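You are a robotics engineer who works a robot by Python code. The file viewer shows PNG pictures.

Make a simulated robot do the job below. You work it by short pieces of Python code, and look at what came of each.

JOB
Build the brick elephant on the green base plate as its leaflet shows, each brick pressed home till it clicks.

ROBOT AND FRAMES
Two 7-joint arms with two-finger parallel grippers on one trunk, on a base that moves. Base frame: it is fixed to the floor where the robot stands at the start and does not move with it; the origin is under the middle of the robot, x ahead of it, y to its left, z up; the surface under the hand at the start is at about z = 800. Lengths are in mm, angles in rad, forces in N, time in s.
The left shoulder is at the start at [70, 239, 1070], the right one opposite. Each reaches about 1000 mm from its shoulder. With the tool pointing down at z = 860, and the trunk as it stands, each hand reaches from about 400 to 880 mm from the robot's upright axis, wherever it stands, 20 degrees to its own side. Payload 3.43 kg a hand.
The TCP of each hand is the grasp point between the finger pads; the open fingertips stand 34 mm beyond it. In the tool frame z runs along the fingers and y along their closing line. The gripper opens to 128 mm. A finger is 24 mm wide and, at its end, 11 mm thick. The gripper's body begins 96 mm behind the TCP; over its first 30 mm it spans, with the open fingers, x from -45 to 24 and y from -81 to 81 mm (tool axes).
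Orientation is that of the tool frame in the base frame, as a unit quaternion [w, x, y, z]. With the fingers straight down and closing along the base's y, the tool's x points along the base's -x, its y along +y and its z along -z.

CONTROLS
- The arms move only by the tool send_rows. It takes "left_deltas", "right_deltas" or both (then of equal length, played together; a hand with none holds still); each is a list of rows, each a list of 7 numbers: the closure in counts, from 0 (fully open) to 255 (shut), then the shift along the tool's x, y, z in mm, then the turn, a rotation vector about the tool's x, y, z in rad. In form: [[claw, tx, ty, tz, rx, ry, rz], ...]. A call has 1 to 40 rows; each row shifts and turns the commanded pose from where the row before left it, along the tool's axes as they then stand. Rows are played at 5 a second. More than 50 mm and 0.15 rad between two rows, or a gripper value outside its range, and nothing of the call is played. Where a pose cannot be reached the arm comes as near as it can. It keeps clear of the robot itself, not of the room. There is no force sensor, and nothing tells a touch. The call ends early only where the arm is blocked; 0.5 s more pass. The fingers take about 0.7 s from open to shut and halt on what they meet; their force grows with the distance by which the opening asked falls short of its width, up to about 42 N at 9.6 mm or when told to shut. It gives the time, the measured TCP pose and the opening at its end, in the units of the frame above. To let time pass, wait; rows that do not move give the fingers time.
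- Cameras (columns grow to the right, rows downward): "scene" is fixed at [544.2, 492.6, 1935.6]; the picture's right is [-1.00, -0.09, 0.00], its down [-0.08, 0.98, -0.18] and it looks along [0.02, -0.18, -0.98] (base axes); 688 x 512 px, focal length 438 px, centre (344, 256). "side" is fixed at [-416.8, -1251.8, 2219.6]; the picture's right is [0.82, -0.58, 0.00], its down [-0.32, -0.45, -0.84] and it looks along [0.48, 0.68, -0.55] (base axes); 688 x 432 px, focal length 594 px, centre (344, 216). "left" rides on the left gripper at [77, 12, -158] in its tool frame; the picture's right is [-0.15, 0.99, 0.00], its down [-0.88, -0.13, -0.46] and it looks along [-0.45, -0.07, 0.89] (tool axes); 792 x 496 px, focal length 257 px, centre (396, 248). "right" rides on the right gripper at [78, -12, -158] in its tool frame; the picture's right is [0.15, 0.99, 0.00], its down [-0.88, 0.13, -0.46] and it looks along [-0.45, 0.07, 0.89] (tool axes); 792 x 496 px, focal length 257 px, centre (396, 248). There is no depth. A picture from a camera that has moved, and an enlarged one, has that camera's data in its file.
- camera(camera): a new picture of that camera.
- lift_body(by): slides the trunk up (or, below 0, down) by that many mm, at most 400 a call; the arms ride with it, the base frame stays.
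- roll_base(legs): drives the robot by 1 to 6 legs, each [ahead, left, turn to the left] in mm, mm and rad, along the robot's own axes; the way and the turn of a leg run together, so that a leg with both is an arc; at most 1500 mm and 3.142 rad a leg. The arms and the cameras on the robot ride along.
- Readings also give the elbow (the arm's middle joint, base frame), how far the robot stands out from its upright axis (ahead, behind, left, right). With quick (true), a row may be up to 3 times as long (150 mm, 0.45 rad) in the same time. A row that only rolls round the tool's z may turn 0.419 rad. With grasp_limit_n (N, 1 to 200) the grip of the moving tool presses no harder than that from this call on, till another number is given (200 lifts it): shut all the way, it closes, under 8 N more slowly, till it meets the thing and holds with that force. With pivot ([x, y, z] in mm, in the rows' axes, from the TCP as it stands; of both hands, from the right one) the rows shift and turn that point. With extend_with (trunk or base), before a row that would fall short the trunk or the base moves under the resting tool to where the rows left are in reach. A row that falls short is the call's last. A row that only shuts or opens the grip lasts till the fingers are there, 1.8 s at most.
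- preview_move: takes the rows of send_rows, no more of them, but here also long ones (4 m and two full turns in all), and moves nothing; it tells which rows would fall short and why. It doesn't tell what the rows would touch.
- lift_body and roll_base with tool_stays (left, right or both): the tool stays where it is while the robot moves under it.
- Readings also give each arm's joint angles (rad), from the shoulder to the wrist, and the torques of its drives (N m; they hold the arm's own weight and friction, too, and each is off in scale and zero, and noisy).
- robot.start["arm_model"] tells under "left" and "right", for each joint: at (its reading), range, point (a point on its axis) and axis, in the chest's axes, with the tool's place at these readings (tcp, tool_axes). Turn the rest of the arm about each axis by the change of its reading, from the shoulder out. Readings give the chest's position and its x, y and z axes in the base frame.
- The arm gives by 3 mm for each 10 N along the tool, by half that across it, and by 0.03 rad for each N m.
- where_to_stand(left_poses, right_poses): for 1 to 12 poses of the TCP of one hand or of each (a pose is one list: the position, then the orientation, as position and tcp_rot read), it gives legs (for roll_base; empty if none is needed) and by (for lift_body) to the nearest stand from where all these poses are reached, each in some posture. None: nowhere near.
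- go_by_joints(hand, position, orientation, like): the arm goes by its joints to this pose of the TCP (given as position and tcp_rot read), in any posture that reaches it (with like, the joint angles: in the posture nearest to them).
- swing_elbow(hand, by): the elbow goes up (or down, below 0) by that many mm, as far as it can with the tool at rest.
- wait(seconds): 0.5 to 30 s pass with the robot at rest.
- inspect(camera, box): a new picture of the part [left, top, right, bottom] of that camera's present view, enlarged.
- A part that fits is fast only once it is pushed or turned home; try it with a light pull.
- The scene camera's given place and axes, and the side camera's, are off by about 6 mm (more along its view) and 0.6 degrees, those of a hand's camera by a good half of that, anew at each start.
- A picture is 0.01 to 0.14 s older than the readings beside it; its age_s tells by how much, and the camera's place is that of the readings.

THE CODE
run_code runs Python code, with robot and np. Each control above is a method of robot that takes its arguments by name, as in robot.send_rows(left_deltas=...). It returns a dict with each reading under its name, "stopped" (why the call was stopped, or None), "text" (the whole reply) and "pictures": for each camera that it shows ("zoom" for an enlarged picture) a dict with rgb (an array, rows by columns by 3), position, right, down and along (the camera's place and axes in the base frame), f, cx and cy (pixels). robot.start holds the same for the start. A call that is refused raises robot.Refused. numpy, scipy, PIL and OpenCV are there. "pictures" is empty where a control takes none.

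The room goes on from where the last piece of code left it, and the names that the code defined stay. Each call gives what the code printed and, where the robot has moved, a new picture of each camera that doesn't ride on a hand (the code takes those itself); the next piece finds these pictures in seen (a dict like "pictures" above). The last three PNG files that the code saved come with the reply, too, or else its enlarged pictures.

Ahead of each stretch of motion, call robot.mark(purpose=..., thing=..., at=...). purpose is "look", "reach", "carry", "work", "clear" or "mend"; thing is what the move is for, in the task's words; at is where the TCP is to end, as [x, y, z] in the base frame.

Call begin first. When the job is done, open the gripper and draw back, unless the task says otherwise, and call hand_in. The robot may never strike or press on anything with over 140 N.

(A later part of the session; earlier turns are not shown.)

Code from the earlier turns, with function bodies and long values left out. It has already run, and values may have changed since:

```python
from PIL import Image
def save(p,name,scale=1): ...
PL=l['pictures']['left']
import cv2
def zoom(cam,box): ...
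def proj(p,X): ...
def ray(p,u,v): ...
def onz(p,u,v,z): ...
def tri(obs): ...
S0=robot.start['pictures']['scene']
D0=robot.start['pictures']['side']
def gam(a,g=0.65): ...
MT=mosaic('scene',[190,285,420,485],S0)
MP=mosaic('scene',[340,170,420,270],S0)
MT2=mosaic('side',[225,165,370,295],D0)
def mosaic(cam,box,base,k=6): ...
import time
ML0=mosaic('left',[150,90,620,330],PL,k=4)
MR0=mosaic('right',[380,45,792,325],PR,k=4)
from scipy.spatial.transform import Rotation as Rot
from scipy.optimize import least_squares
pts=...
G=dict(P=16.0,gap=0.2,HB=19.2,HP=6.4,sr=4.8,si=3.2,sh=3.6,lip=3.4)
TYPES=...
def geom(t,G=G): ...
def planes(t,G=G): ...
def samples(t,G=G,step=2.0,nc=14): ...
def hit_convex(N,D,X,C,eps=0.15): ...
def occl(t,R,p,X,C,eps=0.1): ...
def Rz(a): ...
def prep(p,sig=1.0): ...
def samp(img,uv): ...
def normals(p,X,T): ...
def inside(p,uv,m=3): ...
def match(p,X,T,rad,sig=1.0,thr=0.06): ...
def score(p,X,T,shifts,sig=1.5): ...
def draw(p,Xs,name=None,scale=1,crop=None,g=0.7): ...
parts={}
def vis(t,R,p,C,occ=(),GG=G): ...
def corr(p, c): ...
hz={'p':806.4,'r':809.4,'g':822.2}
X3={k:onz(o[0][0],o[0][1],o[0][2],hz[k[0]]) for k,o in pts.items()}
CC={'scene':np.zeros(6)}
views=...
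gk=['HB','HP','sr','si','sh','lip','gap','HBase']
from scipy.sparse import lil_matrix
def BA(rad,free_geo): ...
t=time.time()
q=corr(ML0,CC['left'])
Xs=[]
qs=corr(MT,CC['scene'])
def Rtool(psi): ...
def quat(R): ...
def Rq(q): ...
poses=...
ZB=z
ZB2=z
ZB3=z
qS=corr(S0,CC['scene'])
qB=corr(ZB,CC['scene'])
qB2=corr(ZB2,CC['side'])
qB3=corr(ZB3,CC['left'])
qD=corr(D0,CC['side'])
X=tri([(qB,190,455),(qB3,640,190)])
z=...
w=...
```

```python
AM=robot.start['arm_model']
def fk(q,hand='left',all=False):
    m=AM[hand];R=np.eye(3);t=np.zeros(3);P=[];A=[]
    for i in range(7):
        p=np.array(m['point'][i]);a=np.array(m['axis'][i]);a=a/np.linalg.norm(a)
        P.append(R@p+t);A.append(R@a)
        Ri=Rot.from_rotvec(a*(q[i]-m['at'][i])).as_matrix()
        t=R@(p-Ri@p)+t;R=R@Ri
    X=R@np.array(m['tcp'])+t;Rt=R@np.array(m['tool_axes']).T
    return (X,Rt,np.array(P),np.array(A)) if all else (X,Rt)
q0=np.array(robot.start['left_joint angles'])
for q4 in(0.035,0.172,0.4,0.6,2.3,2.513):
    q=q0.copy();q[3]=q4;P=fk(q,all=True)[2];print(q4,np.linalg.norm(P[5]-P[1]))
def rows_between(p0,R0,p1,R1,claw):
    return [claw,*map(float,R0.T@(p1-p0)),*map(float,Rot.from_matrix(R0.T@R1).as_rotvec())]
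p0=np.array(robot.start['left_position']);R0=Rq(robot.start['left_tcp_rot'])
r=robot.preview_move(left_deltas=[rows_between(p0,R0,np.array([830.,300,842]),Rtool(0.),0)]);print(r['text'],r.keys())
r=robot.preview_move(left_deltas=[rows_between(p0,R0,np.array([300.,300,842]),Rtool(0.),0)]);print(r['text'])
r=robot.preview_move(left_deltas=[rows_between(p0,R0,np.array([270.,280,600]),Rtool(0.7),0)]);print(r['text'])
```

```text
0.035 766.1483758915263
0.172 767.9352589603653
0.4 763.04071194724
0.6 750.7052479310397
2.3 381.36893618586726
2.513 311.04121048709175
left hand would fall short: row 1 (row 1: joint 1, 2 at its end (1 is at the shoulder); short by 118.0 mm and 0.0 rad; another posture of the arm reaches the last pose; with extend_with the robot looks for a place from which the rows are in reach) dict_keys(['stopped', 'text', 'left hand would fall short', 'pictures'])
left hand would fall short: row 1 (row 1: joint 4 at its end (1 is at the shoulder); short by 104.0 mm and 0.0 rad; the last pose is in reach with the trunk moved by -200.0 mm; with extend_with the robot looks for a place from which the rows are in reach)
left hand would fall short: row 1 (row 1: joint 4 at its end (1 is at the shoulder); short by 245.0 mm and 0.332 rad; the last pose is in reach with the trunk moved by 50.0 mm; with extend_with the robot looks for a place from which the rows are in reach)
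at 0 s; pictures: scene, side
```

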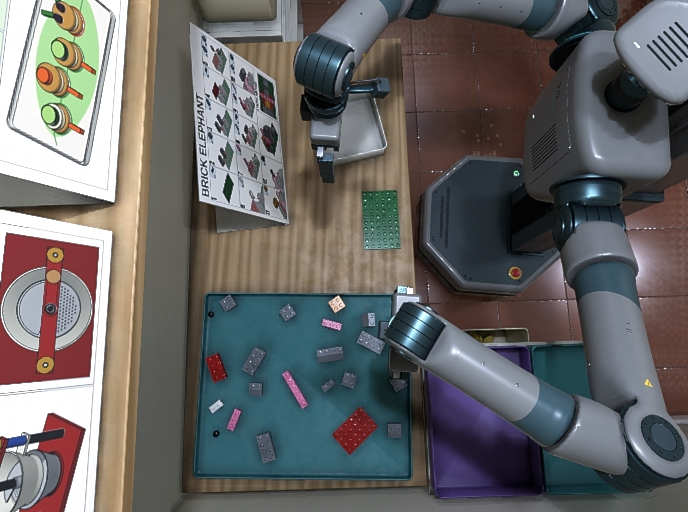

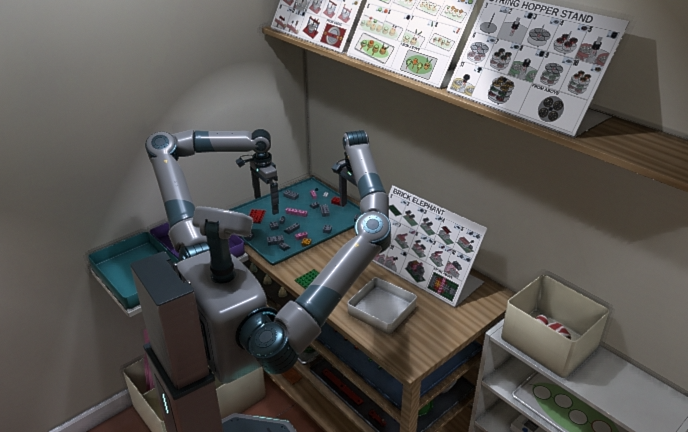

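```python
def rv(a,t): return cv2.Rodrigues(np.asarray(a,float)*t)[0]
def sub1(w,u,v):
    u=u-w*(w@u);v=v-w*(w@v);return np.arctan2(w@np.cross(u,v),u@v)
def dec3(R,w1,w2,w3):
    u=w3;v=R@w3;c=w1@w2
    al=(c*(w2@u)-w1@v)/(c*c-1);be=(c*(w1@v)-w2@u)/(c*c-1);cr=np.cross(w1,w2)
    g2=(1-al*al-be*be-2*al*be*c)/(cr@cr)
    if g2<0: return []
    out=[]
    for s in(1,-1):
        z=al*w1+be*w2+s*np.sqrt(g2)*cr
        t2=sub1(w2,u,z);t1=sub1(w1,z,v)
        R3=(rv(w1,t1)@rv(w2,t2)).T@R;x=np.cross(w3,w2)
        out.append(np.array([t1,t2,sub1(w3,x,R3@x)]))
    return out
def wrap(a): return (a+np.pi)%(2*np.pi)-np.pi
def iks(X,R,hand='left',sw=np.radians(np.arange(-180,180,6))):
    m=AM[hand];P=np.array(m['point']);A=np.array(m['axis']);A/=np.linalg.norm(A,axis=1,keepdims=True)
    at=np.array(m['at']);rg=np.array(m['range']);T0=np.array(m['tool_axes']).T
    Rt=R@T0.T;W=X+Rt@(P[5]-np.array(m['tcp']));S=P[1];d=np.linalg.norm(W-S)
    qs_=np.linspace(0.172,2.513,200)
    if hand not in _D4: _D4[hand]=np.array([np.linalg.norm(P[3]+rv(A[3],q-at[3])@(P[5]-P[3])-S) for q in qs_])
    D=_D4[hand]
    if d>D[0] or d<D[-1]: return []
    q4=np.interp(d,D[::-1],qs_[::-1]);R4=rv(A[3],q4-at[3]);W0=P[3]+R4@(P[5]-P[3])
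    u0=(W0-S)/np.linalg.norm(W0-S);e0=P[3]-S;e0=e0-u0*(u0@e0);e0/=np.linalg.norm(e0)
    u=(W-S)/d;up=np.array([0,0,1.])-u*u[2];up/=np.linalg.norm(up);lf=np.cross(up,u)
    out=[]
    for s in sw:
        e=np.cos(s)*up+np.sin(s)*lf
        Rs=np.stack([u,e,np.cross(u,e)],1)@np.stack([u0,e0,np.cross(u0,e0)],1).T
        for a in dec3(Rs,*A[:3]):
            for b in dec3((Rs@R4).T@Rt,*A[4:]):
                q=np.r_[at[:3]+a,q4,at[4:]+b];c=rg.mean(1);q=c+wrap(q-c)
                mg=np.minimum(q-rg[:,0],rg[:,1]-q)
                if mg.min()>0: out.append((s,q,mg,S+Rs@(P[3]-S)))
    return out
_D4={}
def to_chest(X,R,st):
    x,y,h,lift=st;Rb=Rz(h);o=np.array([x,y,0])+Rb@np.array([3.6,2.2,1070.7+lift]);return Rb.T@(np.array(X)-o),Rb.T@R,o,Rb
def report(st,targets):
    print('stand',st)
    for nm,X,psi in targets:
        Xc,Rc,o,Rb=to_chest(X,Rtool(psi),st);so=iks(Xc,Rc)
        d=np.linalg.norm(Xc+[0,0,236]-np.array(AM['left']['point'][1]))
        txt=''
        for br in(0,1):
            for wb in (0,1):
                ss=[s for s in so if (s[1][1]>np.pi/2)==br and (s[1][5]>0)==wb]
                if ss:
                    b=max(ss,key=lambda s:np.delete(s[2],3).min())
                    txt+=' | s%dw%d sw%d..%d best %d m%.2f'%(br,wb,np.degrees(min(s[0] for s in ss)),np.degrees(max(s[0] for s in ss)),np.degrees(b[0]),np.delete(b[2],3).min())
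        print(' ',nm,round(d),txt)
TG=[('e2',[840,748,841],.6),('wh',[849,685,841],.73),('e1',[890,464,841],0.1),('gA',[848,433,846],0.67),('gD',[408,593,846],.6),('s1',[492,446,846],.1),
('p0',[468,244,846],.12),('p0hi',[468,244,930],.12),('p4J',[476,188,940],1.69),('p4J-',[476,188,940],-1.45),('p9J',[484,117,846],1.69),('p9J-',[484,117,846],-1.45)]
report((85,120,-0.35,0),TG);report((85,120,-0.35,-200),TG);report((90,125,-0.67,-200),TG);report((90,125,-0.67,300),TG)
```

```text
stand (85, 120, -0.35, 0)
  e2 743  | s0w0 sw-180..174 best -59 m0.62 | s0w1 sw-156..156 best -90 m0.26 | s1w0 sw-18..59 best 29 m0.14 | s1w1 sw24..59 best 42 m0.11
  wh 716  | s0w0 sw-144..144 best -66 m0.63 | s0w1 sw-138..144 best 78 m0.53 | s1w0 sw-29..66 best 29 m0.25 | s1w1 sw0..66 best 29 m0.25
  e1 673  | s0w0 sw-132..132 best 78 m0.56 | s0w1 sw-132..132 best -59 m0.51 | s1w0 sw18..59 best 36 m0.19 | s1w1 sw24..59 best 36 m0.18
  gA 626  | s0w0 sw-119..119 best 78 m0.56 | s0w1 sw-119..119 best 78 m0.56 | s1w0 sw18..66 best 48 m0.27 | s1w1 sw18..66 best 48 m0.27
  gD 324  | s0w0 sw-114..114 best -54 m0.81 | s0w1 sw-114..114 best -54 m0.81 | s1w0 sw6..114 best 96 m0.25 | s1w1 sw6..114 best 96 m0.25
  s1 288 
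  p0 248 
  p0hi 265 
  p4J 296 
  p4J- 296 
  p9J 324  | s0w0 sw29..114 best 78 m0.59 | s0w1 sw29..114 best 72 m0.65
  p9J- 324  | s0w0 sw29..114 best 72 m0.65 | s0w1 sw29..114 best 78 m0.59
stand (85, 120, -0.35, -200)
  e2 770 
  wh 745  | s0w0 sw-114..114 best -42 m0.42 | s0w1 sw-114..114 best 84 m0.21 | s1w0 sw-36..108 best 54 m0.39 | s1w1 sw-6..108 best 54 m0.36
  e1 703  | s0w0 sw-108..108 best -48 m0.52 | s0w1 sw-108..108 best -59 m0.45 | s1w0 sw24..90 best 66 m0.30 | s1w1 sw29..90 best 66 m0.26
  gA 660  | s0w0 sw-102..102 best -42 m0.43 | s0w1 sw-102..102 best 78 m0.32 | s1w0 sw29..96 best 72 m0.37 | s1w1 sw29..96 best 72 m0.37
  gD 386  | s0w0 sw-108..-18 best -72 m0.58 | s0w1 sw-108..-12 best -72 m0.58 | s1w0 sw78..108 best 96 m0.22 | s1w1 sw78..108 best 96 m0.22
  s1 357  | s0w0 sw-114..-18 best -96 m0.21 | s0w1 sw-114..-18 best -96 m0.21 | s1w0 sw54..114 best 84 m0.44 | s1w1 sw54..114 best 84 m0.44
  p0 325  | s0w0 sw59..119 best 84 m0.47 | s0w1 sw59..119 best 84 m0.47 | s1w0 sw42..102 best 84 m0.41 | s1w1 sw42..102 best 84 m0.41
  p0hi 384  | s0w0 sw72..114 best 84 m0.35 | s0w1 sw72..114 best 84 m0.35 | s1w0 sw48..108 best 84 m0.35 | s1w1 sw48..108 best 84 m0.35
  p4J 412  | s0w0 sw72..108 best 90 m0.24 | s0w1 sw54..108 best 78 m0.38 | s1w0 sw72..102 best 84 m0.22 | s1w1 sw48..102 best 84 m0.23
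  p4J- 412  | s0w0 sw54..108 best 78 m0.38 | s0w1 sw72..108 best 90 m0.24 | s1w0 sw48..102 best 84 m0.23 | s1w1 sw72..102 best 84 m0.22
  p9J 386  | s0w0 sw24..108 best 84 m0.41 | s0w1 sw24..108 best 72 m0.58 | s1w0 sw59..84 best 78 m0.07 | s1w1 sw59..84 best 78 m0.07
  p9J- 386  | s0w0 sw24..108 best 72 m0.58 | s0w1 sw24..108 best 84 m0.41 | s1w0 sw59..84 best 78 m0.07 | s1w1 sw59..84 best 78 m0.07
stand (90, 125, -0.67, -200)
  e2 755  | s0w0 sw-119..18 best -42 m0.39 | s0w1 sw-119..-6 best -72 m0.26 | s1w0 sw-108..119 best 42 m0.39 | s1w1 sw-108..119 best -72 m0.26
  wh 724  | s0w0 sw-108..-18 best -48 m0.48 | s0w1 sw-108..12 best -78 m0.25 | s1w0 sw-84..108 best 48 m0.47 | s1w1 sw-84..108 best 66 m0.37
  e1 660  | s0w0 sw-102..102 best -54 m0.56 | s0w1 sw-102..102 best -48 m0.59 | s1w0 sw18..102 best 59 m0.46 | s1w1 sw0..102 best 78 m0.33
  gA 615  | s0w0 sw-102..18 best -54 m0.60 | s0w1 sw-102..18 best -78 m0.29 | s1w0 sw18..102 best 66 m0.47 | s1w1 sw18..102 best 66 m0.47
  gD 403  | s0w0 sw-108..-18 best -66 m0.59 | s0w1 sw-108..-18 best -66 m0.59 | s1w0 sw-90..-66 best -84 m0.16 | s1w1 sw-90..-66 best -84 m0.16
  s1 339  | s0w0 sw-114..-18 best -72 m0.56 | s0w1 sw-114..-18 best -72 m0.56 | s1w0 sw90..114 best 102 m0.18 | s1w1 sw90..114 best 102 m0.18
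  p0 274 
  p0hi 343  | s0w0 sw-126..126 best 114 m0.13 | s0w1 sw-126..126 best 114 m0.13 | s1w0 sw59..126 best 96 m0.26 | s1w1 sw59..126 best 84 m0.38
  p4J 364  | s0w0 sw90..119 best 96 m0.22 | s0w1 sw90..119 best 96 m0.22 | s1w0 sw48..119 best 90 m0.30 | s1w1 sw48..119 best 78 m0.37
  p4J- 364  | s0w0 sw90..119 best 96 m0.22 | s0w1 sw90..119 best 96 m0.22 | s1w0 sw48..119 best 90 m0.30 | s1w1 sw48..119 best 90 m0.30
  p9J 322  | s0w0 sw59..119 best 84 m0.48 | s0w1 sw59..119 best 84 m0.48 | s1w0 sw48..96 best 84 m0.38 | s1w1 sw42..96 best 84 m0.38
  p9J- 322  | s0w0 sw59..119 best 84 m0.48 | s0w1 sw59..119 best 84 m0.48 | s1w0 sw42..96 best 84 m0.38 | s1w1 sw48..96 best 84 m0.38
stand (90, 125, -0.67, 300)
  e2 784 
  wh 754  | s0w0 sw-180..174 best 66 m0.94 | s0w1 sw-132..162 best 84 m0.29
  e1 694  | s0w0 sw-180..174 best 59 m1.09 | s0w1 sw-162..138 best -102 m0.68
  gA 647  | s0w0 sw-180..174 best 59 m1.12 | s0w1 sw-162..162 best 59 m1.11
  gD 450  | s0w0 sw-150..150 best 119 m0.30 | s0w1 sw-150..132 best -29 m0.47 | s1w0 sw-29..48 best -29 m0.29 | s1w1 sw-29..48 best -29 m0.51
  s1 393  | s0w0 sw-150..150 best 114 m0.33 | s0w1 sw-150..132 best 114 m0.33 | s1w0 sw0..18 best 12 m0.84 | s1w1 sw18..18 best 18 m0.07
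  p0 339  | s0w0 sw-168..168 best 59 m0.76 | s0w1 sw-66..150 best 84 m0.27 | s1w0 sw84..90 best 84 m0.02 | s1w1 sw84..90 best 84 m0.02
  p0hi 271 
  p4J 280 
  p4J- 280 
  p9J 379  | s0w0 sw48..150 best 78 m0.65 | s0w1 sw48..150 best 78 m0.44
  p9J- 379  | s0w0 sw48..150 best 78 m0.65 | s0w1 sw48..150 best 78 m0.44
at 0 s; pictures: none, as the robot has not moved
```

```python
Za=zoom('scene',[412,205,526,300]);Zb=zoom('left',[200,20,350,125])
a=gam(Za['rgb'],0.6);b=gam(Zb['rgb'],0.6)
im=np.zeros((512,688+792,3),np.uint8);im[:,:688]=a;im[:496,688:]=b;Image.fromarray(im).save('a.png')
Fa=zoom('left',[250,200,382,282]);Fb=zoom('left',[450,185,582,267])
Image.fromarray(np.hstack([gam(Fa['rgb'],0.5),gam(Fb['rgb'],0.5)])).save('b.png')
Zc=zoom('scene',[150,400,300,512]);Zd=zoom('side',[270,130,400,230])
im=np.zeros((512,688*2,3),np.uint8);im[:,:688]=gam(Zc['rgb'],0.5);im[:432,688:]=gam(Zd['rgb'],0.5);Image.fromarray(im).save('c.png')
```

```text
at 0 s; pictures: a.png, b.png, c.png
```

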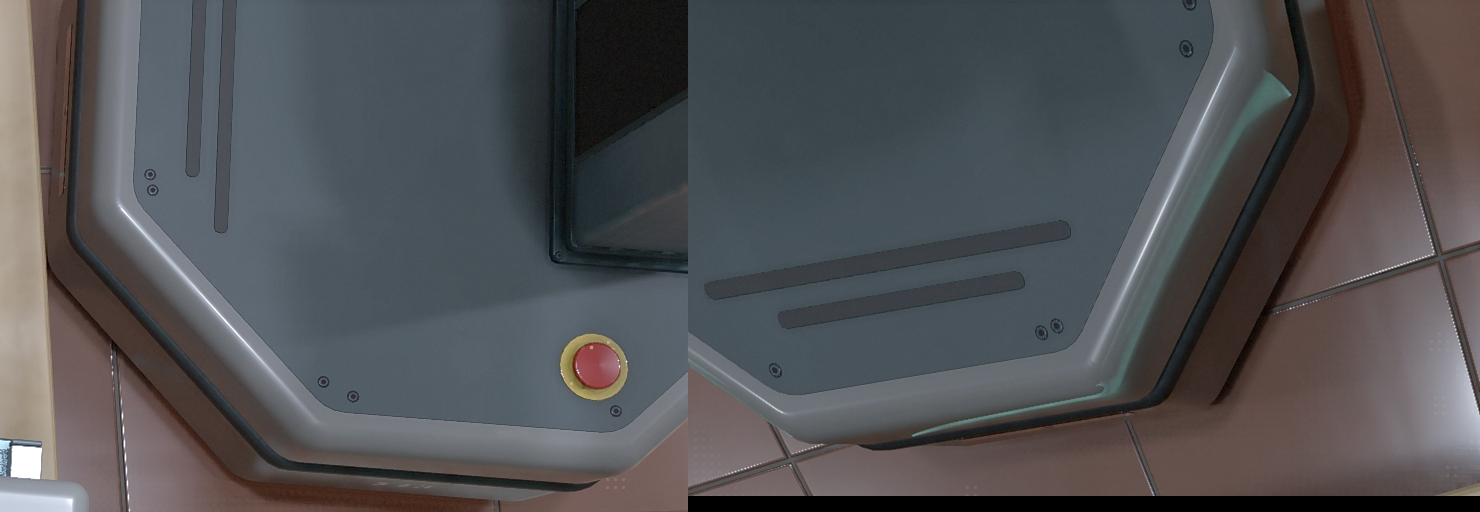

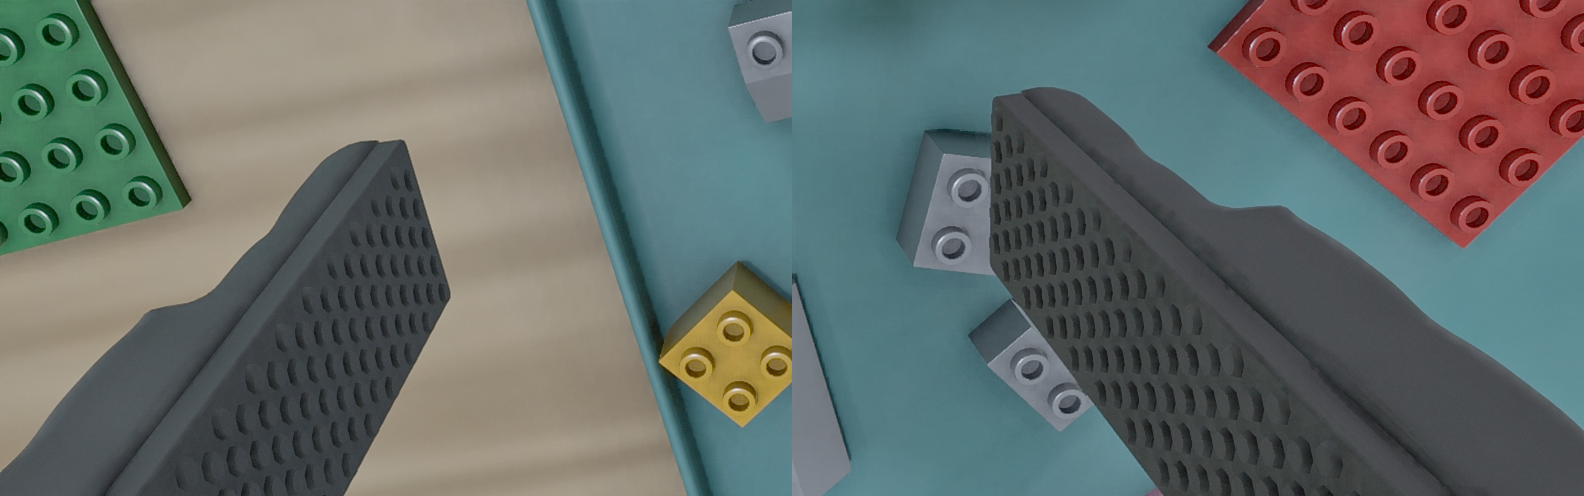

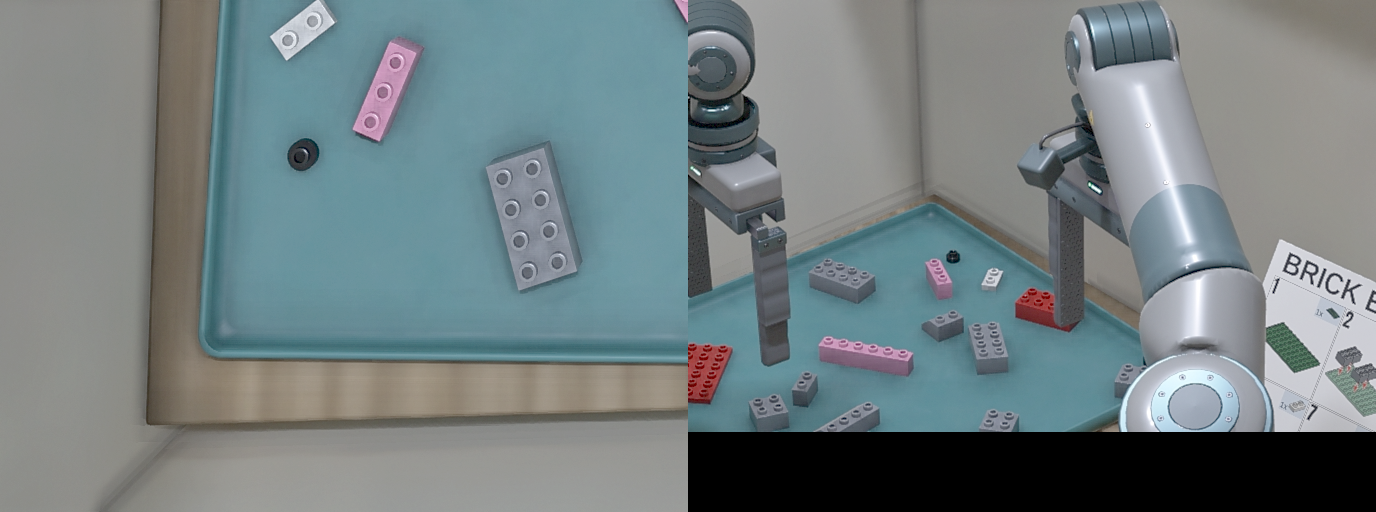

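```python
qa=corr(Za,CC['scene']);qb=corr(Zb,CC['left']);qc=corr(Zc,CC['scene']);qd=corr(Zd,CC['side'])
for a,b in(((150,174),(1041,332)),((323,381),(1186,48)),((69,240),(1163,403)),((280,468),(1311,100))):
    o=[(qa,*a),(qb,b[0]-688,b[1])];X=tri(o);print(X,[proj(p,X)-(u,v) for p,u,v in o])
print('table corner',onz(qc,146,425,801))
# room corner: a vertical line
def vline(obs):
    A=[];b=[]
    for p,u,v in obs:
        d=ray(p,u,v);n=np.array([-d[1],d[0]]);n/=np.linalg.norm(n);A.append(n);b.append(n@p['position'][:2])
    return np.linalg.lstsq(np.array(A),np.array(b),rcond=None)[0]
print('corner',vline([(qc,110,505),(qc,180,432),(qd,921-688,150),(qd,918-688,30)]))
for z in(801,): print(onz(qd,923-688,194,z),onz(qd,1150-688,322,z),onz(qd,700-688,286,z))
# fingertips in the tool frame
def totool(q,p,R):
    t=dict(q);t.update(position=R.T@(q['position']-p),right=R.T@q['right'],down=R.T@q['down'],along=R.T@q['along']);return t
ta=totool(corr(Fa,CC['left']),p0,R0);tb=totool(corr(Fb,CC['left']),p0,R0)
print(totool(PL,p0,R0)['position'],ta['position'])
for z in(33,34,35):print(z,onz(ta,403,140,z),onz(ta,450,297,z),onz(tb,993-792,97,z),onz(tb,991-792,268,z),'outer',onz(ta,377,141,z),onz(tb,1023-792,94,z))
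```

```text
[237.32  87.07 263.43] [array([-0.01,  0.  ]), array([-0.01, -0.01])]
[108.04 227.97 261.17] [array([-0.08, -0.01]), array([-0.03, -0.12])]
[280.04 121.01 170.99] [array([-0.77,  0.31]), array([-0.63, -0.79])]
[129.84 287.8  219.59] [array([-4.85,  0.1 ]), array([-2.07, -6.64])]
table corner [907.83 889.56 801.  ]
corner [896.09 899.71]
[898.71 902.03 801.  ] [948.66 540.92 801.  ] [597.1  866.55 801.  ]
[  78.08    8.76 -157.7 ] [  75.07    7.5  -157.05]
33 [  9.3  -65.99  33.  ] [-14.33 -66.06  33.  ] [ 9.15 64.36 33.  ] [-14.55  64.4   33.  ] outer [  9.65 -69.44  33.  ] [ 9.01 68.11 33.  ]
34 [  8.96 -66.37  34.  ] [-14.8  -66.45  34.  ] [ 8.8  64.66 34.  ] [-15.02  64.7   34.  ] outer [  9.3  -69.85  34.  ] [ 8.66 68.43 34.  ]
35 [  8.61 -66.76  35.  ] [-15.27 -66.84  35.  ] [ 8.45 64.96 35.  ] [-15.5  65.   35. ] outer [  8.96 -70.25  35.  ] [ 8.32 68.75 35.  ]
at 0 s; pictures: none, as the robot has not moved
```

```python
Ta=corr(zoom('left',[300,120,432,202]),CC['left']);Tb=corr(zoom('right',[530,40,662,122]),CC['right']);Tc=corr(zoom('side',[240,235,310,279]),CC['side']);Td=corr(zoom('left',[420,85,552,167]),CC['left'])
im=np.zeros((992,1584,3),np.uint8);im[:496,:792]=gam(Ta['rgb'],.55);im[:496,792:]=gam(Tb['rgb'],.55);im[496:928,:688]=gam(Tc['rgb'],.55);im[496:,792:]=gam(Td['rgb'],.55);Image.fromarray(im).save('a.png')
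```

```text
at 0 s; pictures: a.png
```

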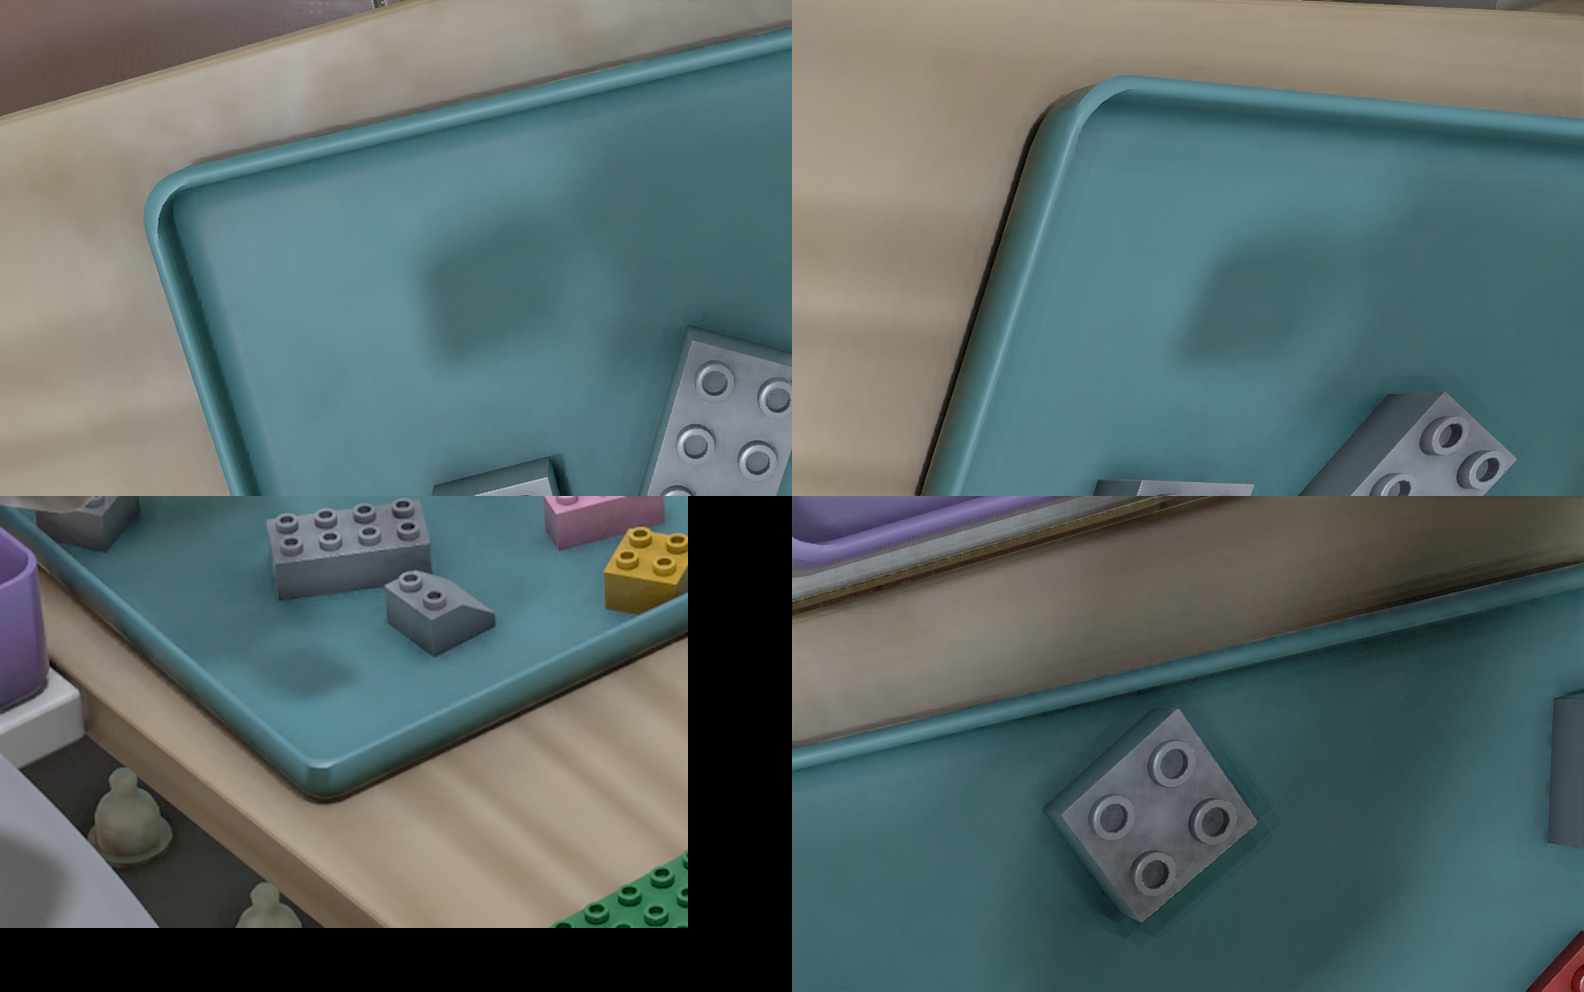

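```python
X=tri([(Ta,160,192),(Tb,1097-792,92),(Tc,319,766-496)]);print('corner top',X)
for z in(814,817,820):
    print(z,'front rim mid',onz(Ta,300,153,z),onz(Td,1150-792,663-496,z),onz(Td,1560-792,575-496,z),'|R',onz(Tb,1300-792,100,z),'right rim L',onz(Ta,205,400,z),'R',onz(Tb,1010-792,320,z))
print('inner front',onz(Td,1150-792,676-496,817),onz(Ta,300,166,817))
ZR=817
for nm,us in(('right',((130,62),(1200,68))),('back',((102,90),(48,1100))),('front',((1312,600),(1322,1130))),('left',((60,1146),(1300,1157)))): print(nm,[onz(qs,*u,ZR)[:2] for u in us])
```

```text
corner top [396.74 379.03 817.85]
814 front rim mid [392.44 413.3  814.  ] [376.74 593.33 814.  ] [372.06 681.05 814.  ] |R [389.09 433.95 814.  ] right rim L [445.86 376.82 814.  ] R [445.59 381.83 814.  ]
817 front rim mid [392.24 413.85 817.  ] [376.66 592.49 817.  ] [372.01 679.52 817.  ] |R [389.9  431.94 817.  ] right rim L [445.24 377.65 817.  ] R [446.05 380.15 817.  ]
820 front rim mid [392.03 414.4  820.  ] [376.57 591.64 820.  ] [371.96 678.   820.  ] |R [390.71 429.94 820.  ] right rim L [444.62 378.49 820.  ] R [446.51 378.47 820.  ]
inner front [379.23 592.51 817.  ] [395.01 413.22 817.  ]
right [array([893.77, 415.67]), array([440.78, 382.94])]
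back [array([904.06, 428.38]), array([871.73, 827.02])]
front [array([382.27, 596.31]), array([367.88, 797.63])]
left [array([864.65, 843.5 ]), array([376.  , 808.23])]
at 0 s; pictures: none, as the robot has not moved
```

```python
def segs(a):
    a=sorted(set(int(round(np.degrees(x))) for x in a));o=[];
    for x in a:
        if o and x-o[-1][1]<=6:o[-1][1]=x
        else:o.append([x,x])
    return ','.join('%d..%d'%tuple(s) for s in o)
def report(st,targets,mm=0.12):
    print('stand',st)
    for nm,X,psi in targets:
        Xc,Rc,o,Rb=to_chest(X,Rtool(psi),st);so=[s for s in iks(Xc,Rc) if np.delete(s[2],3).min()>mm and s[1][5]<0]
        d=np.linalg.norm(Xc+[0,0,236]-np.array(AM['left']['point'][1]))
        print(' ',nm,round(d),'s0',segs([s[0] for s in so if s[1][1]<np.pi/2]),'s1',segs([s[0] for s in so if s[1][1]>np.pi/2]))
T1=[('start',p0,0),('gC',[528,596,846],-.25),('gB',[696,444,846],.71),('gE',[411,704,846],.08),('gD',[408,593,846],.61),('L1',[481,502,846],-.4),('rp',[505,714,840],.83),('p0',[468,244,846],.12),('p0hi',[468,244,930],.12),('p4',[476,188,846],.12)]
report((0,0,0,0),T1)
T2=[('wh',[849,685,841],.73),('pk2',[798,710,846],1.26),('e1',[890,464,841],0.1),('red',[858,593,846],.47),('L2',[766,569,846],1.12),('L3',[714,767,846],-1.2),('rp',[505,714,840],.83),('s1',[492,446,846],.11),('g12',[579,613,846],.7),('or',[574,414,846],.67),('pk1',[582,465,846],-.2),
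('p0J',[468,244,892],1.69),('p0Jhi',[468,244,940],1.69),('p4',[476,188,866],.12),('p4hi',[476,188,980],.12),('p9J',[484,117,846],1.69)]
report((80,125,-.14,0),T2);report((80,125,-.14,-70),T2)
def prev(ways,p=p0,R=R0):
    rows=[]
    for X,psi in ways:
        X=np.array(X,float);R1=Rtool(psi);rows.append(rows_between(p,R,X,R1,0));p,R=X,R1
    return robot.preview_move(left_deltas=rows)['text']
print(prev([([528,596,846],-.25),([528,596,900],-.25),([468,244,900],.12),([468,244,846],.12),([468,244,900],.12),([696,444,900],.71),([696,444,846],.71),([696,444,900],.71),([476,188,900],.12),([476,188,846],.12),([476,188,900],.12),([411,704,900],.08),([411,704,846],.08)]))
print(robot.preview_move(left_deltas=[[0,30,30,0,0,0,0.3]])['text'])
```

```text
stand (0, 0, 0, 0)
  start 487 s0 -96..-96,-54..-24,90..96 s1 48..96
  gC 581 s0 -108..-24,78..108 s1 24..78
  gB 659 s0 -114..-42,54..114 s1 
  gE 577 s0 -108..-18,96..108 s1 18..96
  gD 490 s0 -108..-12,96..108 s1 24..96
  L1 488 s0 -108..-30,78..108 s1 30..78
  rp 644 s0 -114..-18,78..114 s1 18..78
  p0 398 s0 60..108 s1 54..60
  p0hi 409 s0 60..102 s1 54..72
  p4 409 s0 48..108 s1 
stand (80, 125, -0.14, 0)
  wh 745 s0 -144..-36,54..144 s1 
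  pk2 712 s0 -126..-30,60..126 s1 24..30
  e1 716 s0 -126..-42,48..126 s1 
  red 717 s0 -126..-36,54..126 s1 
  L2 623 s0 -114..-30,66..114 s1 36..60
  L3 674 s0 -114..-24,72..114 s1 24..72
  rp 485 s0 -108..-12,12..12,102..108 s1 12..108
  s1 324 s0 -42..-36,84..108 s1 36..84
  g12 475 s0 -108..-18,90..108 s1 24..90
  or 396 s0 72..108 s1 42..72
  pk1 415 s0 -42..-36,78..108 s1 36..78
  p0J 310 s0  s1 
  p0Jhi 322 s0 66..108 s1 72..72
  p4 337 s0 36..102 s1 
  p4hi 366 s0 30..102 s1 
  p9J 382 s0 30..108 s1 
stand (80, 125, -0.14, -70)
  wh 749 s0 -126..-30,54..126 s1 
  pk2 716 s0 -114..-24,66..114 s1 24..54
  e1 720 s0 -114..-36,54..114 s1 
  red 722 s0 -114..-30,60..114 s1 
  L2 628 s0 -108..-30,66..108 s1 36..72
  L3 679 s0 -108..-24,78..108 s1 24..78
  rp 490 s0 -102..-18 s1 24..102
  s1 333 s0 -36..-30,84..102 s1 42..90
  g12 481 s0 -102..-18,96..102 s1 30..96
  or 404 s0 72..102 s1 42..84
  pk1 423 s0 -42..-30,78..102 s1 42..84
  p0J 330 s0 72..102 s1 72..72
  p0Jhi 351 s0 78..102 s1 78..78
  p4 351 s0 36..102 s1 
  p4hi 399 s0 30..102 s1 
  p9J 391 s0 42..102 s1 
every row is in reach
every row is in reach
at 0 s; pictures: scene, side
```

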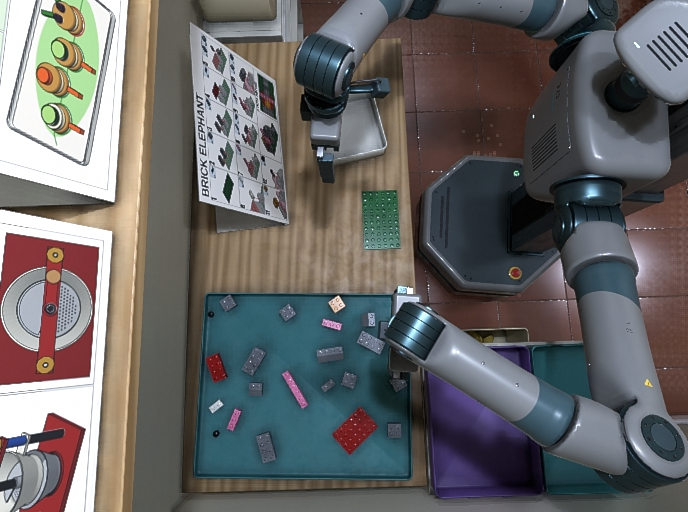

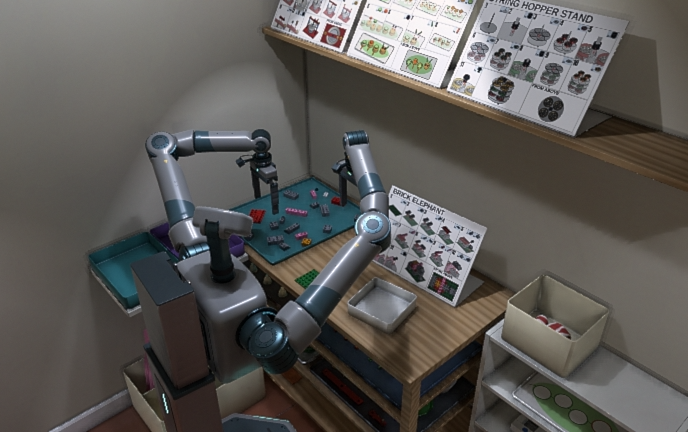

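```python
def emu(st,ways,p=None,R=None,cur=(0.9,0.5,0,0)):
    p=p0 if p is None else p;R=R0 if R is None else R
    rows=[]
    for X,psi in ways:
        Xc,Rc,_,_=to_chest(X,Rtool(psi),st);_,_,o,Rb=to_chest(X,np.eye(3),cur)
        X1=Rb@Xc+o;R1=Rb@Rc;rows.append(rows_between(p,R,X1,R1,0));p,R=X1,R1
    t=robot.preview_move(left_deltas=rows)['text']
    import re
    return 'ok' if t.startswith('every') else re.sub(r' \(1 is at the shoulder\)|left hand would fall short: |; with extend.*','',t)[:110]
def trip(pk,psi,pl,psi2,zh=950):
    return [([600,400,zh],(psi+psi2)/2),([*pk[:2],pk[2]+35],psi),(pk,psi),([*pk[:2],pk[2]+35],psi),([*pl[:2],zh],psi2),(pl,psi2),([*pl[:2],zh],psi2),([600,400,zh],psi2)]
trips={'L2':trip([766,569,846],1.12,[476,188,866],1.69-1.57,910),'rp':trip([505,714,840],.83,[472,212,881],1.69,920),'g12':trip([579,613,846],.7,[483,125,866],.12,930),'s1':trip([492,446,846],.11,[484,117,846],1.69,930),
'wh':trip([849,685,841],.73,[483,125,881],.12,930),'s4':trip([580,539,846],-1.35,[468,244,892],-1.45),'red':trip([858,593,846],.47,[472,212,892],1.69),'e1':trip([890,464,841],.1,[481,140,930],.12,980),'e2':trip([840,748,841],.3,[481,140,930],.12,980)}
for st in((60,45,0,0),(80,125,-.14,-70),(85,120,-.3,-150),(85,120,-.3,-230),(88,122,-.5,-250)):
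    print(st)
    for k,w in trips.items(): print('  ',k,emu(st,w))
report((60,45,0,200),T1[1:]+T2[4:9]+T2[-1:]);report((80,125,-.14,150),T2)
```

```text
(60, 45, 0, 0)
   L2 ok
   rp row 5, 6, 7 (row 5: joint 2, 7 at its end; short by 21.0 mm and 0.035 rad; another posture of the arm reaches 
   g12 row 5, 6, 7 (row 5: joint 1, 2 at its end; short by 36.0 mm and 0.035 rad; another posture of the arm reaches 
   s1 row 5, 6, 7, 8 (row 5: joint 2, 7 at its end; short by 56.0 mm and 0.262 rad; another posture of the arm reach
   wh row 2, 3, 4, 5, 6, 7 (row 2: joint 1, 2 at its end; short by 87.0 mm and 0.07 rad; another posture of the arm 
   s4 ok
   red row 2, 3, 4, 5, 6, 7 (row 2: joint 1, 2 at its end; short by 64.0 mm and 0.122 rad; another posture of the arm
   e1 row 2, 3, 4, 5, 6, 7, 8 (row 2: joint 1, 2 at its end; short by 88.0 mm and 0.0 rad; another posture of the ar
   e2 row 2, 3, 4, 5, 6, 7 (row 2: joint 1, 2 at its end; short by 110.0 mm and 0.017 rad; another posture of the ar
(80, 125, -0.14, -70)
   L2 ok
   rp row 5, 6, 7, 8 (row 5: joint 2, 7 at its end; short by 45.0 mm and 0.07 rad; another posture of the arm reache
   g12 row 5, 6, 7, 8 (row 5: joint 2 at its end; short by 55.0 mm and 0.052 rad; another posture of the arm reaches 
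   s1 row 5, 6, 7, 8 (row 5: joint 2, 7 at its end; short by 78.0 mm and 0.367 rad; another posture of the arm reach
   wh row 5, 6, 7, 8 (row 5: joint 1, 2 at its end; short by 61.0 mm and 0.052 rad; another posture of the arm reach
   s4 ok
   red row 5, 6, 7 (row 5: joint 2, 7 at its end; short by 32.0 mm and 0.07 rad; another posture of the arm reaches t
   e1 row 5, 6, 7 (row 5: joint 2 at its end; short by 60.0 mm and 0.0 rad; another posture of the arm reaches the l
   e2 row 2, 3, 4, 5, 6, 7 (row 2: joint 1, 5 at its end; short by 12.0 mm and 0.0 rad; another posture of the arm r
(85, 120, -0.3, -150)
   L2 ok
   rp row 6 (row 6: joint 2, 7 at its end; short by 20.0 mm and 0.017 rad; another posture of the arm reaches the la
   g12 ok
   s1 row 5, 6, 7, 8 (row 5: joint 2, 7 at its end; short by 42.0 mm and 0.192 rad; another posture of the arm reach
   wh ok
   s4 ok
   red row 6 (row 6: joint 2, 7 at its end; short by 11.0 mm and 0.017 rad; another posture of the arm reaches the la
   e1 ok
   e2 row 4 (row 4: the arm is stretched; short by 5.0 mm and 0.0 rad; another posture of the arm reaches the last p
(85, 120, -0.3, -230)
   L2 ok
   rp ok
   g12 ok
   s1 row 5, 6, 7, 8 (row 5: joint 2, 7 at its end; short by 34.0 mm and 0.157 rad; another posture of the arm reach
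   wh row 4 (row 4: the arm is stretched; short by 6.0 mm and 0.0 rad; another posture of the arm reaches the last p
   s4 ok
   red ok
   e1 ok
   e2 row 2, 3, 4 (row 2: the arm is stretched; short by 34.0 mm and 0.0 rad; another posture of the arm reaches the
(88, 122, -0.5, -250)
   L2 ok
   rp ok
   g12 ok
   s1 row 5, 6, 7 (row 5: joint 2, 7 at its end; short by 18.0 mm and 0.087 rad; another posture of the arm reaches 
   wh ok
   s4 ok
   red ok
   e1 ok
   e2 row 2, 3, 4 (row 2: the arm is stretched; short by 24.0 mm and 0.0 rad; another posture of the arm reaches the
stand (60, 45, 0, 200)
  gC 540 s0 -126..-42,60..126 s1 24..24
  gB 618 s0 -132..-132,-60..-48,54..132 s1 
  gE 540 s0 -126..-30,78..126 s1 -6..-6,6..66
  gD 457 s0 -120..-42,72..120 s1 6..66
  L1 455 s0 -72..-48,66..120 s1 24..24
  rp 603 s0 -132..-36,60..132 s1 18..36
  p0 390 s0 54..114 s1 
  p0hi 357 s0 54..108 s1 
  p4 406 s0 54..120 s1 
  L2 722 s0 -180..-42,48..174 s1 
  L3 781 s0  s1 
  rp 603 s0 -132..-36,60..132 s1 18..36
  s1 440 s0 -54..-48,60..120 s1 
  g12 588 s0 -132..-42,60..132 s1 
  p9J 435 s0 48..90 s1 
stand (80, 125, -0.14, 150)
  wh 759 s0 -180..-42,42..174 s1 
  pk2 726 s0 -180..-42,48..174 s1 
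  e1 731 s0 -180..-42,48..174 s1 
  red 731 s0 -180..-42,48..174 s1 
  L2 638 s0 -132..-42,54..132 s1 
  L3 689 s0 -144..-36,54..144 s1 
  rp 506 s0 -120..-18,84..120 s1 -12..-6,6..84
  s1 352 s0 -48..-48,66..108 s1 24..48
  g12 495 s0 -120..-36,72..120 s1 12..66
  or 420 s0 60..114 s1 36..36
  pk1 438 s0 -54..-48,66..114 s1 30..42
  p0J 319 s0 54..108 s1 
  p0Jhi 309 s0  s1 
  p4 357 s0 48..108 s1 
  p4hi 336 s0 42..108 s1 
  p9J 407 s0 42..114 s1
at 0 s; pictures: scene, side
```

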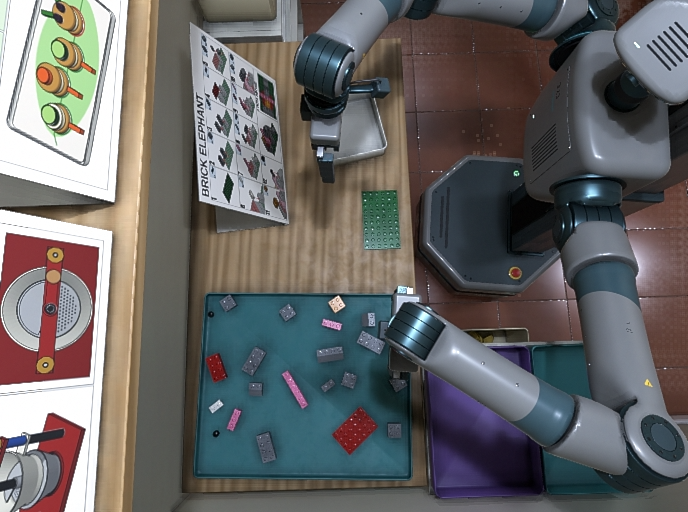

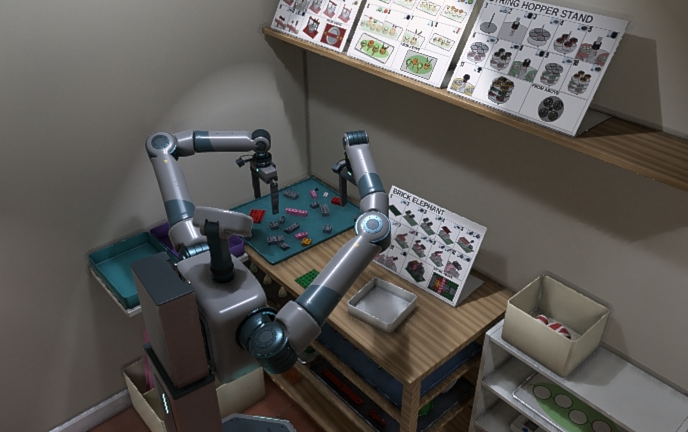

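```python
from scipy.spatial.transform import Slerp
def ortho(R): U,_,Vt=np.linalg.svd(R);return U@Vt
CMD={h:(np.array(robot.start[h+'_position']),Rq(robot.start[h+'_tcp_rot'])) for h in('left','right')}
CLAW={'left':0,'right':0};LAST=dict(robot.start)
def cl(w): return float(np.clip(255*(1-w/128.),0,255))
def meas(h='left',r=None):
    r=r or LAST;return np.array(r[h+'_position']),Rq(r[h+'_tcp_rot'])
def plan(h,ways,v=45.,w=0.14,wz=0.3,acc=0.34,start=None,c0=None):
    # ways: (pos,R,claw,corner radius)
    p,R=start or CMD[h];c=CLAW[h] if c0 is None else c0
    N=[(np.array(p,float),R,c,0)]
    for x in ways:
        x=list(x)+[None]*(4-len(x));N.append((np.array(x[0],float),N[-1][1] if x[1] is None else x[1],N[-1][2] if x[2] is None else x[2],x[3] or 0))
    P=np.array([n[0] for n in N]);n=len(N);U=np.linspace(0,n-1,200*(n-1)+1)
    lin=lambda u:np.stack([np.interp(u,np.arange(n),P[:,k]) for k in range(3)],-1)
    X=lin(U)
    for k in range(1,n-1):
        r=N[k][3]
        if r>0:
            a=min(r/max(np.linalg.norm(P[k]-P[k-1]),1e-6),0.5 if k>1 and N[k-1][3]>0 else 0.95);b=min(r/max(np.linalg.norm(P[k+1]-P[k]),1e-6),0.5 if k<n-2 and N[k+1][3]>0 else 0.95)
            m=(U>=k-a)&(U<=k+b);t=np.where(U[m]<k,0.5*(U[m]-k+a)/a,0.5+0.5*(U[m]-k)/b)[:,None]
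            X[m]=(1-t)**2*lin(k-a)+2*t*(1-t)*P[k]+t*t*lin(k+b)
    RR=Slerp(np.arange(n),Rot.from_matrix([x[1] for x in N]));Cc=np.interp(U,np.arange(n),[x[2] for x in N])
    Rs=RR(U);dr=(Rs[:-1].inv()*Rs[1:]).as_rotvec();pure=np.abs(dr[:,:2]).sum()<0.004
    ds=np.maximum.reduce([np.linalg.norm(np.diff(X,axis=0),axis=1)/v,np.linalg.norm(dr,axis=1)/(wz if pure else w),np.abs(np.diff(Cc))/70])+1e-9
    S=np.r_[0,np.cumsum(ds)];L=S[-1]
    for nr in range(1,200):
        sp=np.minimum(1,acc*np.minimum(np.arange(1,nr+1),np.arange(nr,0,-1)))
        if sp.sum()>=L-1e-6: break
    u=np.interp(np.cumsum(sp)/sp.sum()*L,S,U)
    return [(np.array([np.interp(x,U,X[:,k]) for k in range(3)]),RR(min(x,n-1)).as_matrix(),float(np.interp(x,U,Cc))) for x in u]
def torows(h,seq):
    p,R=CMD[h];rows=[]
    for X,R1,c in seq:
        r=rows_between(p,R,X,R1,float(round(c)))
        if abs(r[4])<1e-7 and abs(r[5])<1e-7: r[4]=r[5]=0.
        rows.append(r);p,R=X,R1
    return rows
def play(h,seq,**kw):
    global LAST
    for i in range(0,len(seq),40):
        s=seq[i:i+40];r=robot.send_rows(**{h+'_deltas':torows(h,s)},**kw);LAST=r
        CMD[h]=(s[-1][0].copy(),s[-1][1]);CLAW[h]=s[-1][2]
        if r['stopped']: print('STOPPED',r['stopped']);raise RuntimeError(r['text'])
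    return r
def check(h,seq):
    t=robot.preview_move(**{h+'_deltas':torows(h,seq[:40])})['text'];return t
def state(h='left',tag=''):
    p,R=meas(h);pc,Rc=CMD[h]
    print(tag,'t=%.1f'%LAST['clock'],'tcp',p,'err',p-pc,'rot err mrad',1000*Rot.from_matrix(R@Rc.T).as_rotvec(),'open',LAST[h+'_opening'],'elbow',np.round(LAST[h+'_elbow']))
def mark(purpose,thing,at): robot.mark(purpose=purpose,thing=thing,at=[float(x) for x in at])
# right hand's resting pose: beside the plate, camera facing it
hd=np.array([-0.6,0.8,0]);tl=np.radians(55)
zt=hd*np.sin(tl)+np.array([0,0,-np.cos(tl)]);xt=hd*np.cos(tl)+np.array([0,0,np.sin(tl)]);RPK=np.stack([xt,np.cross(zt,xt),zt],1)
camR=np.array([476,180,0])-hd*270+[0,0,1030];PPK=camR-RPK@np.array([78,-12,-158]);print(PPK,PPK+34*zt)
vc=dict(position=camR,right=RPK@[.146,.989,0],down=RPK@[-.881,.13,-.454],along=RPK@[-.449,.066,.891],f=256.6,cx=396,cy=248)
print(proj(vc,np.array([[420,254,807],[533,107,807],[437,96,807],[514,266,807],[472,212,915.]])))
sh=np.array([55,45,0.])
print(check('right',plan('right',[(PPK-sh,RPK)])))
st1=(56,45,0,200)
Xc,Rc,o,Rb=to_chest(PPK,RPK,st1);so=iks(Xc,Rc,'right');print(segs([s[0] for s in so if s[1][1]<np.pi/2 and s[1][5]>0 and s[2].min()>.1]))
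for lift in(0,200):
    Xc,Rc,o,Rb=to_chest([528,596,905],Rtool(-.25),(56,45,0,lift))
    for s in iks(Xc,Rc):
        if s[1][1]<np.pi/2 and s[1][5]<0 and 70<np.degrees(s[0])<115: print(lift,round(np.degrees(s[0])),s[1],np.round(Rb@s[3]+o))
```

```text
[596.79  38.95 875.48] [580.08  61.23 855.98]
[[398.32  97.5 ]
 [386.8  199.85]
 [319.71 156.41]
 [455.19 128.22]
 [424.55  30.06]]
every row is in reach
-156..-48
0 84 [ 2.55  1.37 -2.52  1.86  1.74 -1.54  0.16] [ 206.  700. 1145.]
0 90 [ 2.24  1.42 -2.14  1.86  1.69 -1.63  0.17] [ 208.  704. 1116.]
0 96 [ 1.72  1.44 -1.55  1.86  1.64 -1.73  0.18] [ 212.  705. 1087.]
0 102 [ 1.21  1.42 -0.97  1.86  1.59 -1.82  0.18] [ 218.  704. 1058.]
0 108 [ 0.91  1.37 -0.61  1.86  1.54 -1.91  0.18] [ 226.  700. 1030.]
0 114 [ 0.76  1.3  -0.39  1.86  1.49 -2.    0.18] [ 235.  694. 1002.]
200 72 [ 1.72  1.38 -2.12  1.82  1.5  -1.18  0.19] [ 234.  700. 1272.]
200 78 [ 1.32  1.41 -1.65  1.82  1.45 -1.27  0.19] [ 224.  702. 1245.]
200 84 [ 0.89  1.39 -1.15  1.82  1.4  -1.36  0.17] [ 216.  701. 1218.]
200 90 [ 0.58  1.35 -0.78  1.82  1.35 -1.45  0.15] [ 209.  698. 1190.]
200 96 [ 0.4   1.29 -0.53  1.82  1.3  -1.53  0.13] [ 204.  692. 1162.]
200 102 [ 0.3   1.23 -0.35  1.82  1.25 -1.62  0.11] [ 202.  684. 1134.]
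200 108 [ 0.24  1.16 -0.23  1.82  1.19 -1.71  0.07] [ 201.  674. 1107.]
200 114 [ 0.22  1.09 -0.12  1.82  1.14 -1.79  0.04] [ 202.  662. 1081.]
at 0 s; pictures: scene, side
```

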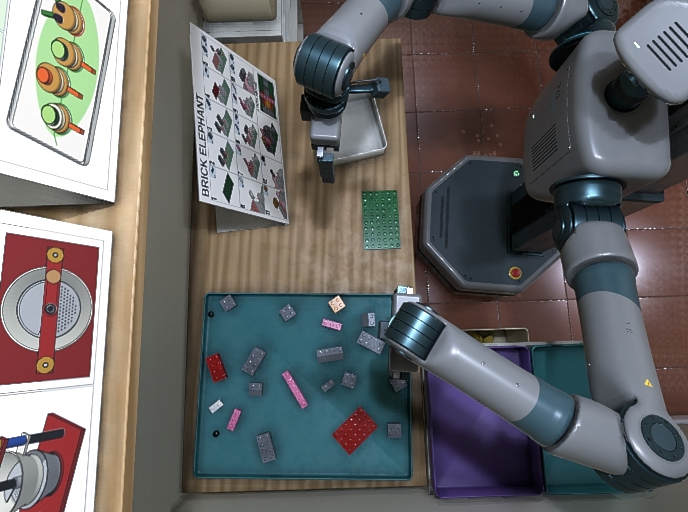

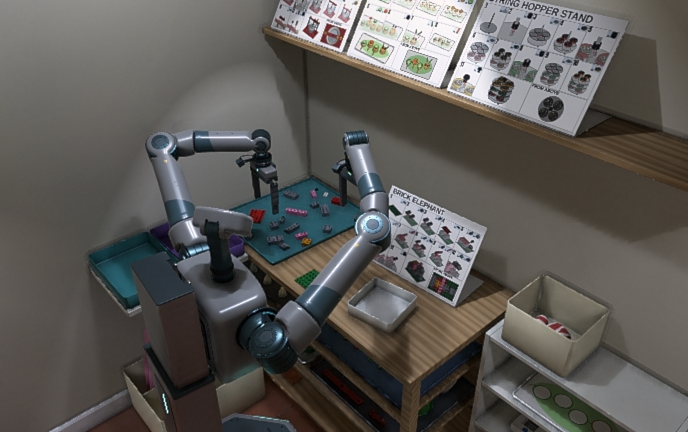

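```python
mark('reach','grey 2x2 brick (stand within reach of tray and base plate)',p0+sh)
LAST=robot.roll_base(legs=[[55,45,0]]);print(LAST['text'])
def resync():
    for h in CMD: CMD[h]=meas(h)
resync()
seq=plan('right',[(PPK+[25,-30,110],Rot.from_matrix(RPK).as_matrix(),None,60),(PPK,RPK)])
print(len(seq),check('right',seq))
```

```text
clock: 2.0
left_position: [496.5, 521.8, 1043.5]
left_tcp_rot: [-0.001, -0.001, 1.0, -0.001]
left_opening: 127.9
left_joint angles: [-0.115, 2.089, 0.298, 1.967, 2.105, -1.513, 0.49]
left_joint torques: [10.44, 19.68, 9.36, -5.32, 0.05, -0.45, 0.25]
left_elbow: [178.9, 651.5, 1282.8]
right_position: [654.1, 167.5, 1137.3]
right_tcp_rot: [-0.002, 0.0, 1.0, -0.001]
right_opening: 127.9
right_joint angles: [1.948, -0.124, -1.258, 0.988, -1.384, 1.986, -1.93]
right_joint torques: [33.09, 4.17, 8.17, -2.33, -0.11, 0.34, -0.08]
right_elbow: [514.1, -112.0, 1232.0]
trunk travel left (down, up): [-550.0, 390.0]
robot x, y, heading: [55.4, 44.0, 0.004]
stands out: [652.0, 299.0, 697.0, 304.0]
chest position: [59.7, 47.8, 1069.2]
chest axes: [[1.0, 0.0001, -0.0037], [-0.0001, 1.0, -0.0026], [0.0037, 0.0026, 1.0]]
14 every row is in reach
at 2 s; pictures: scene, side
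```

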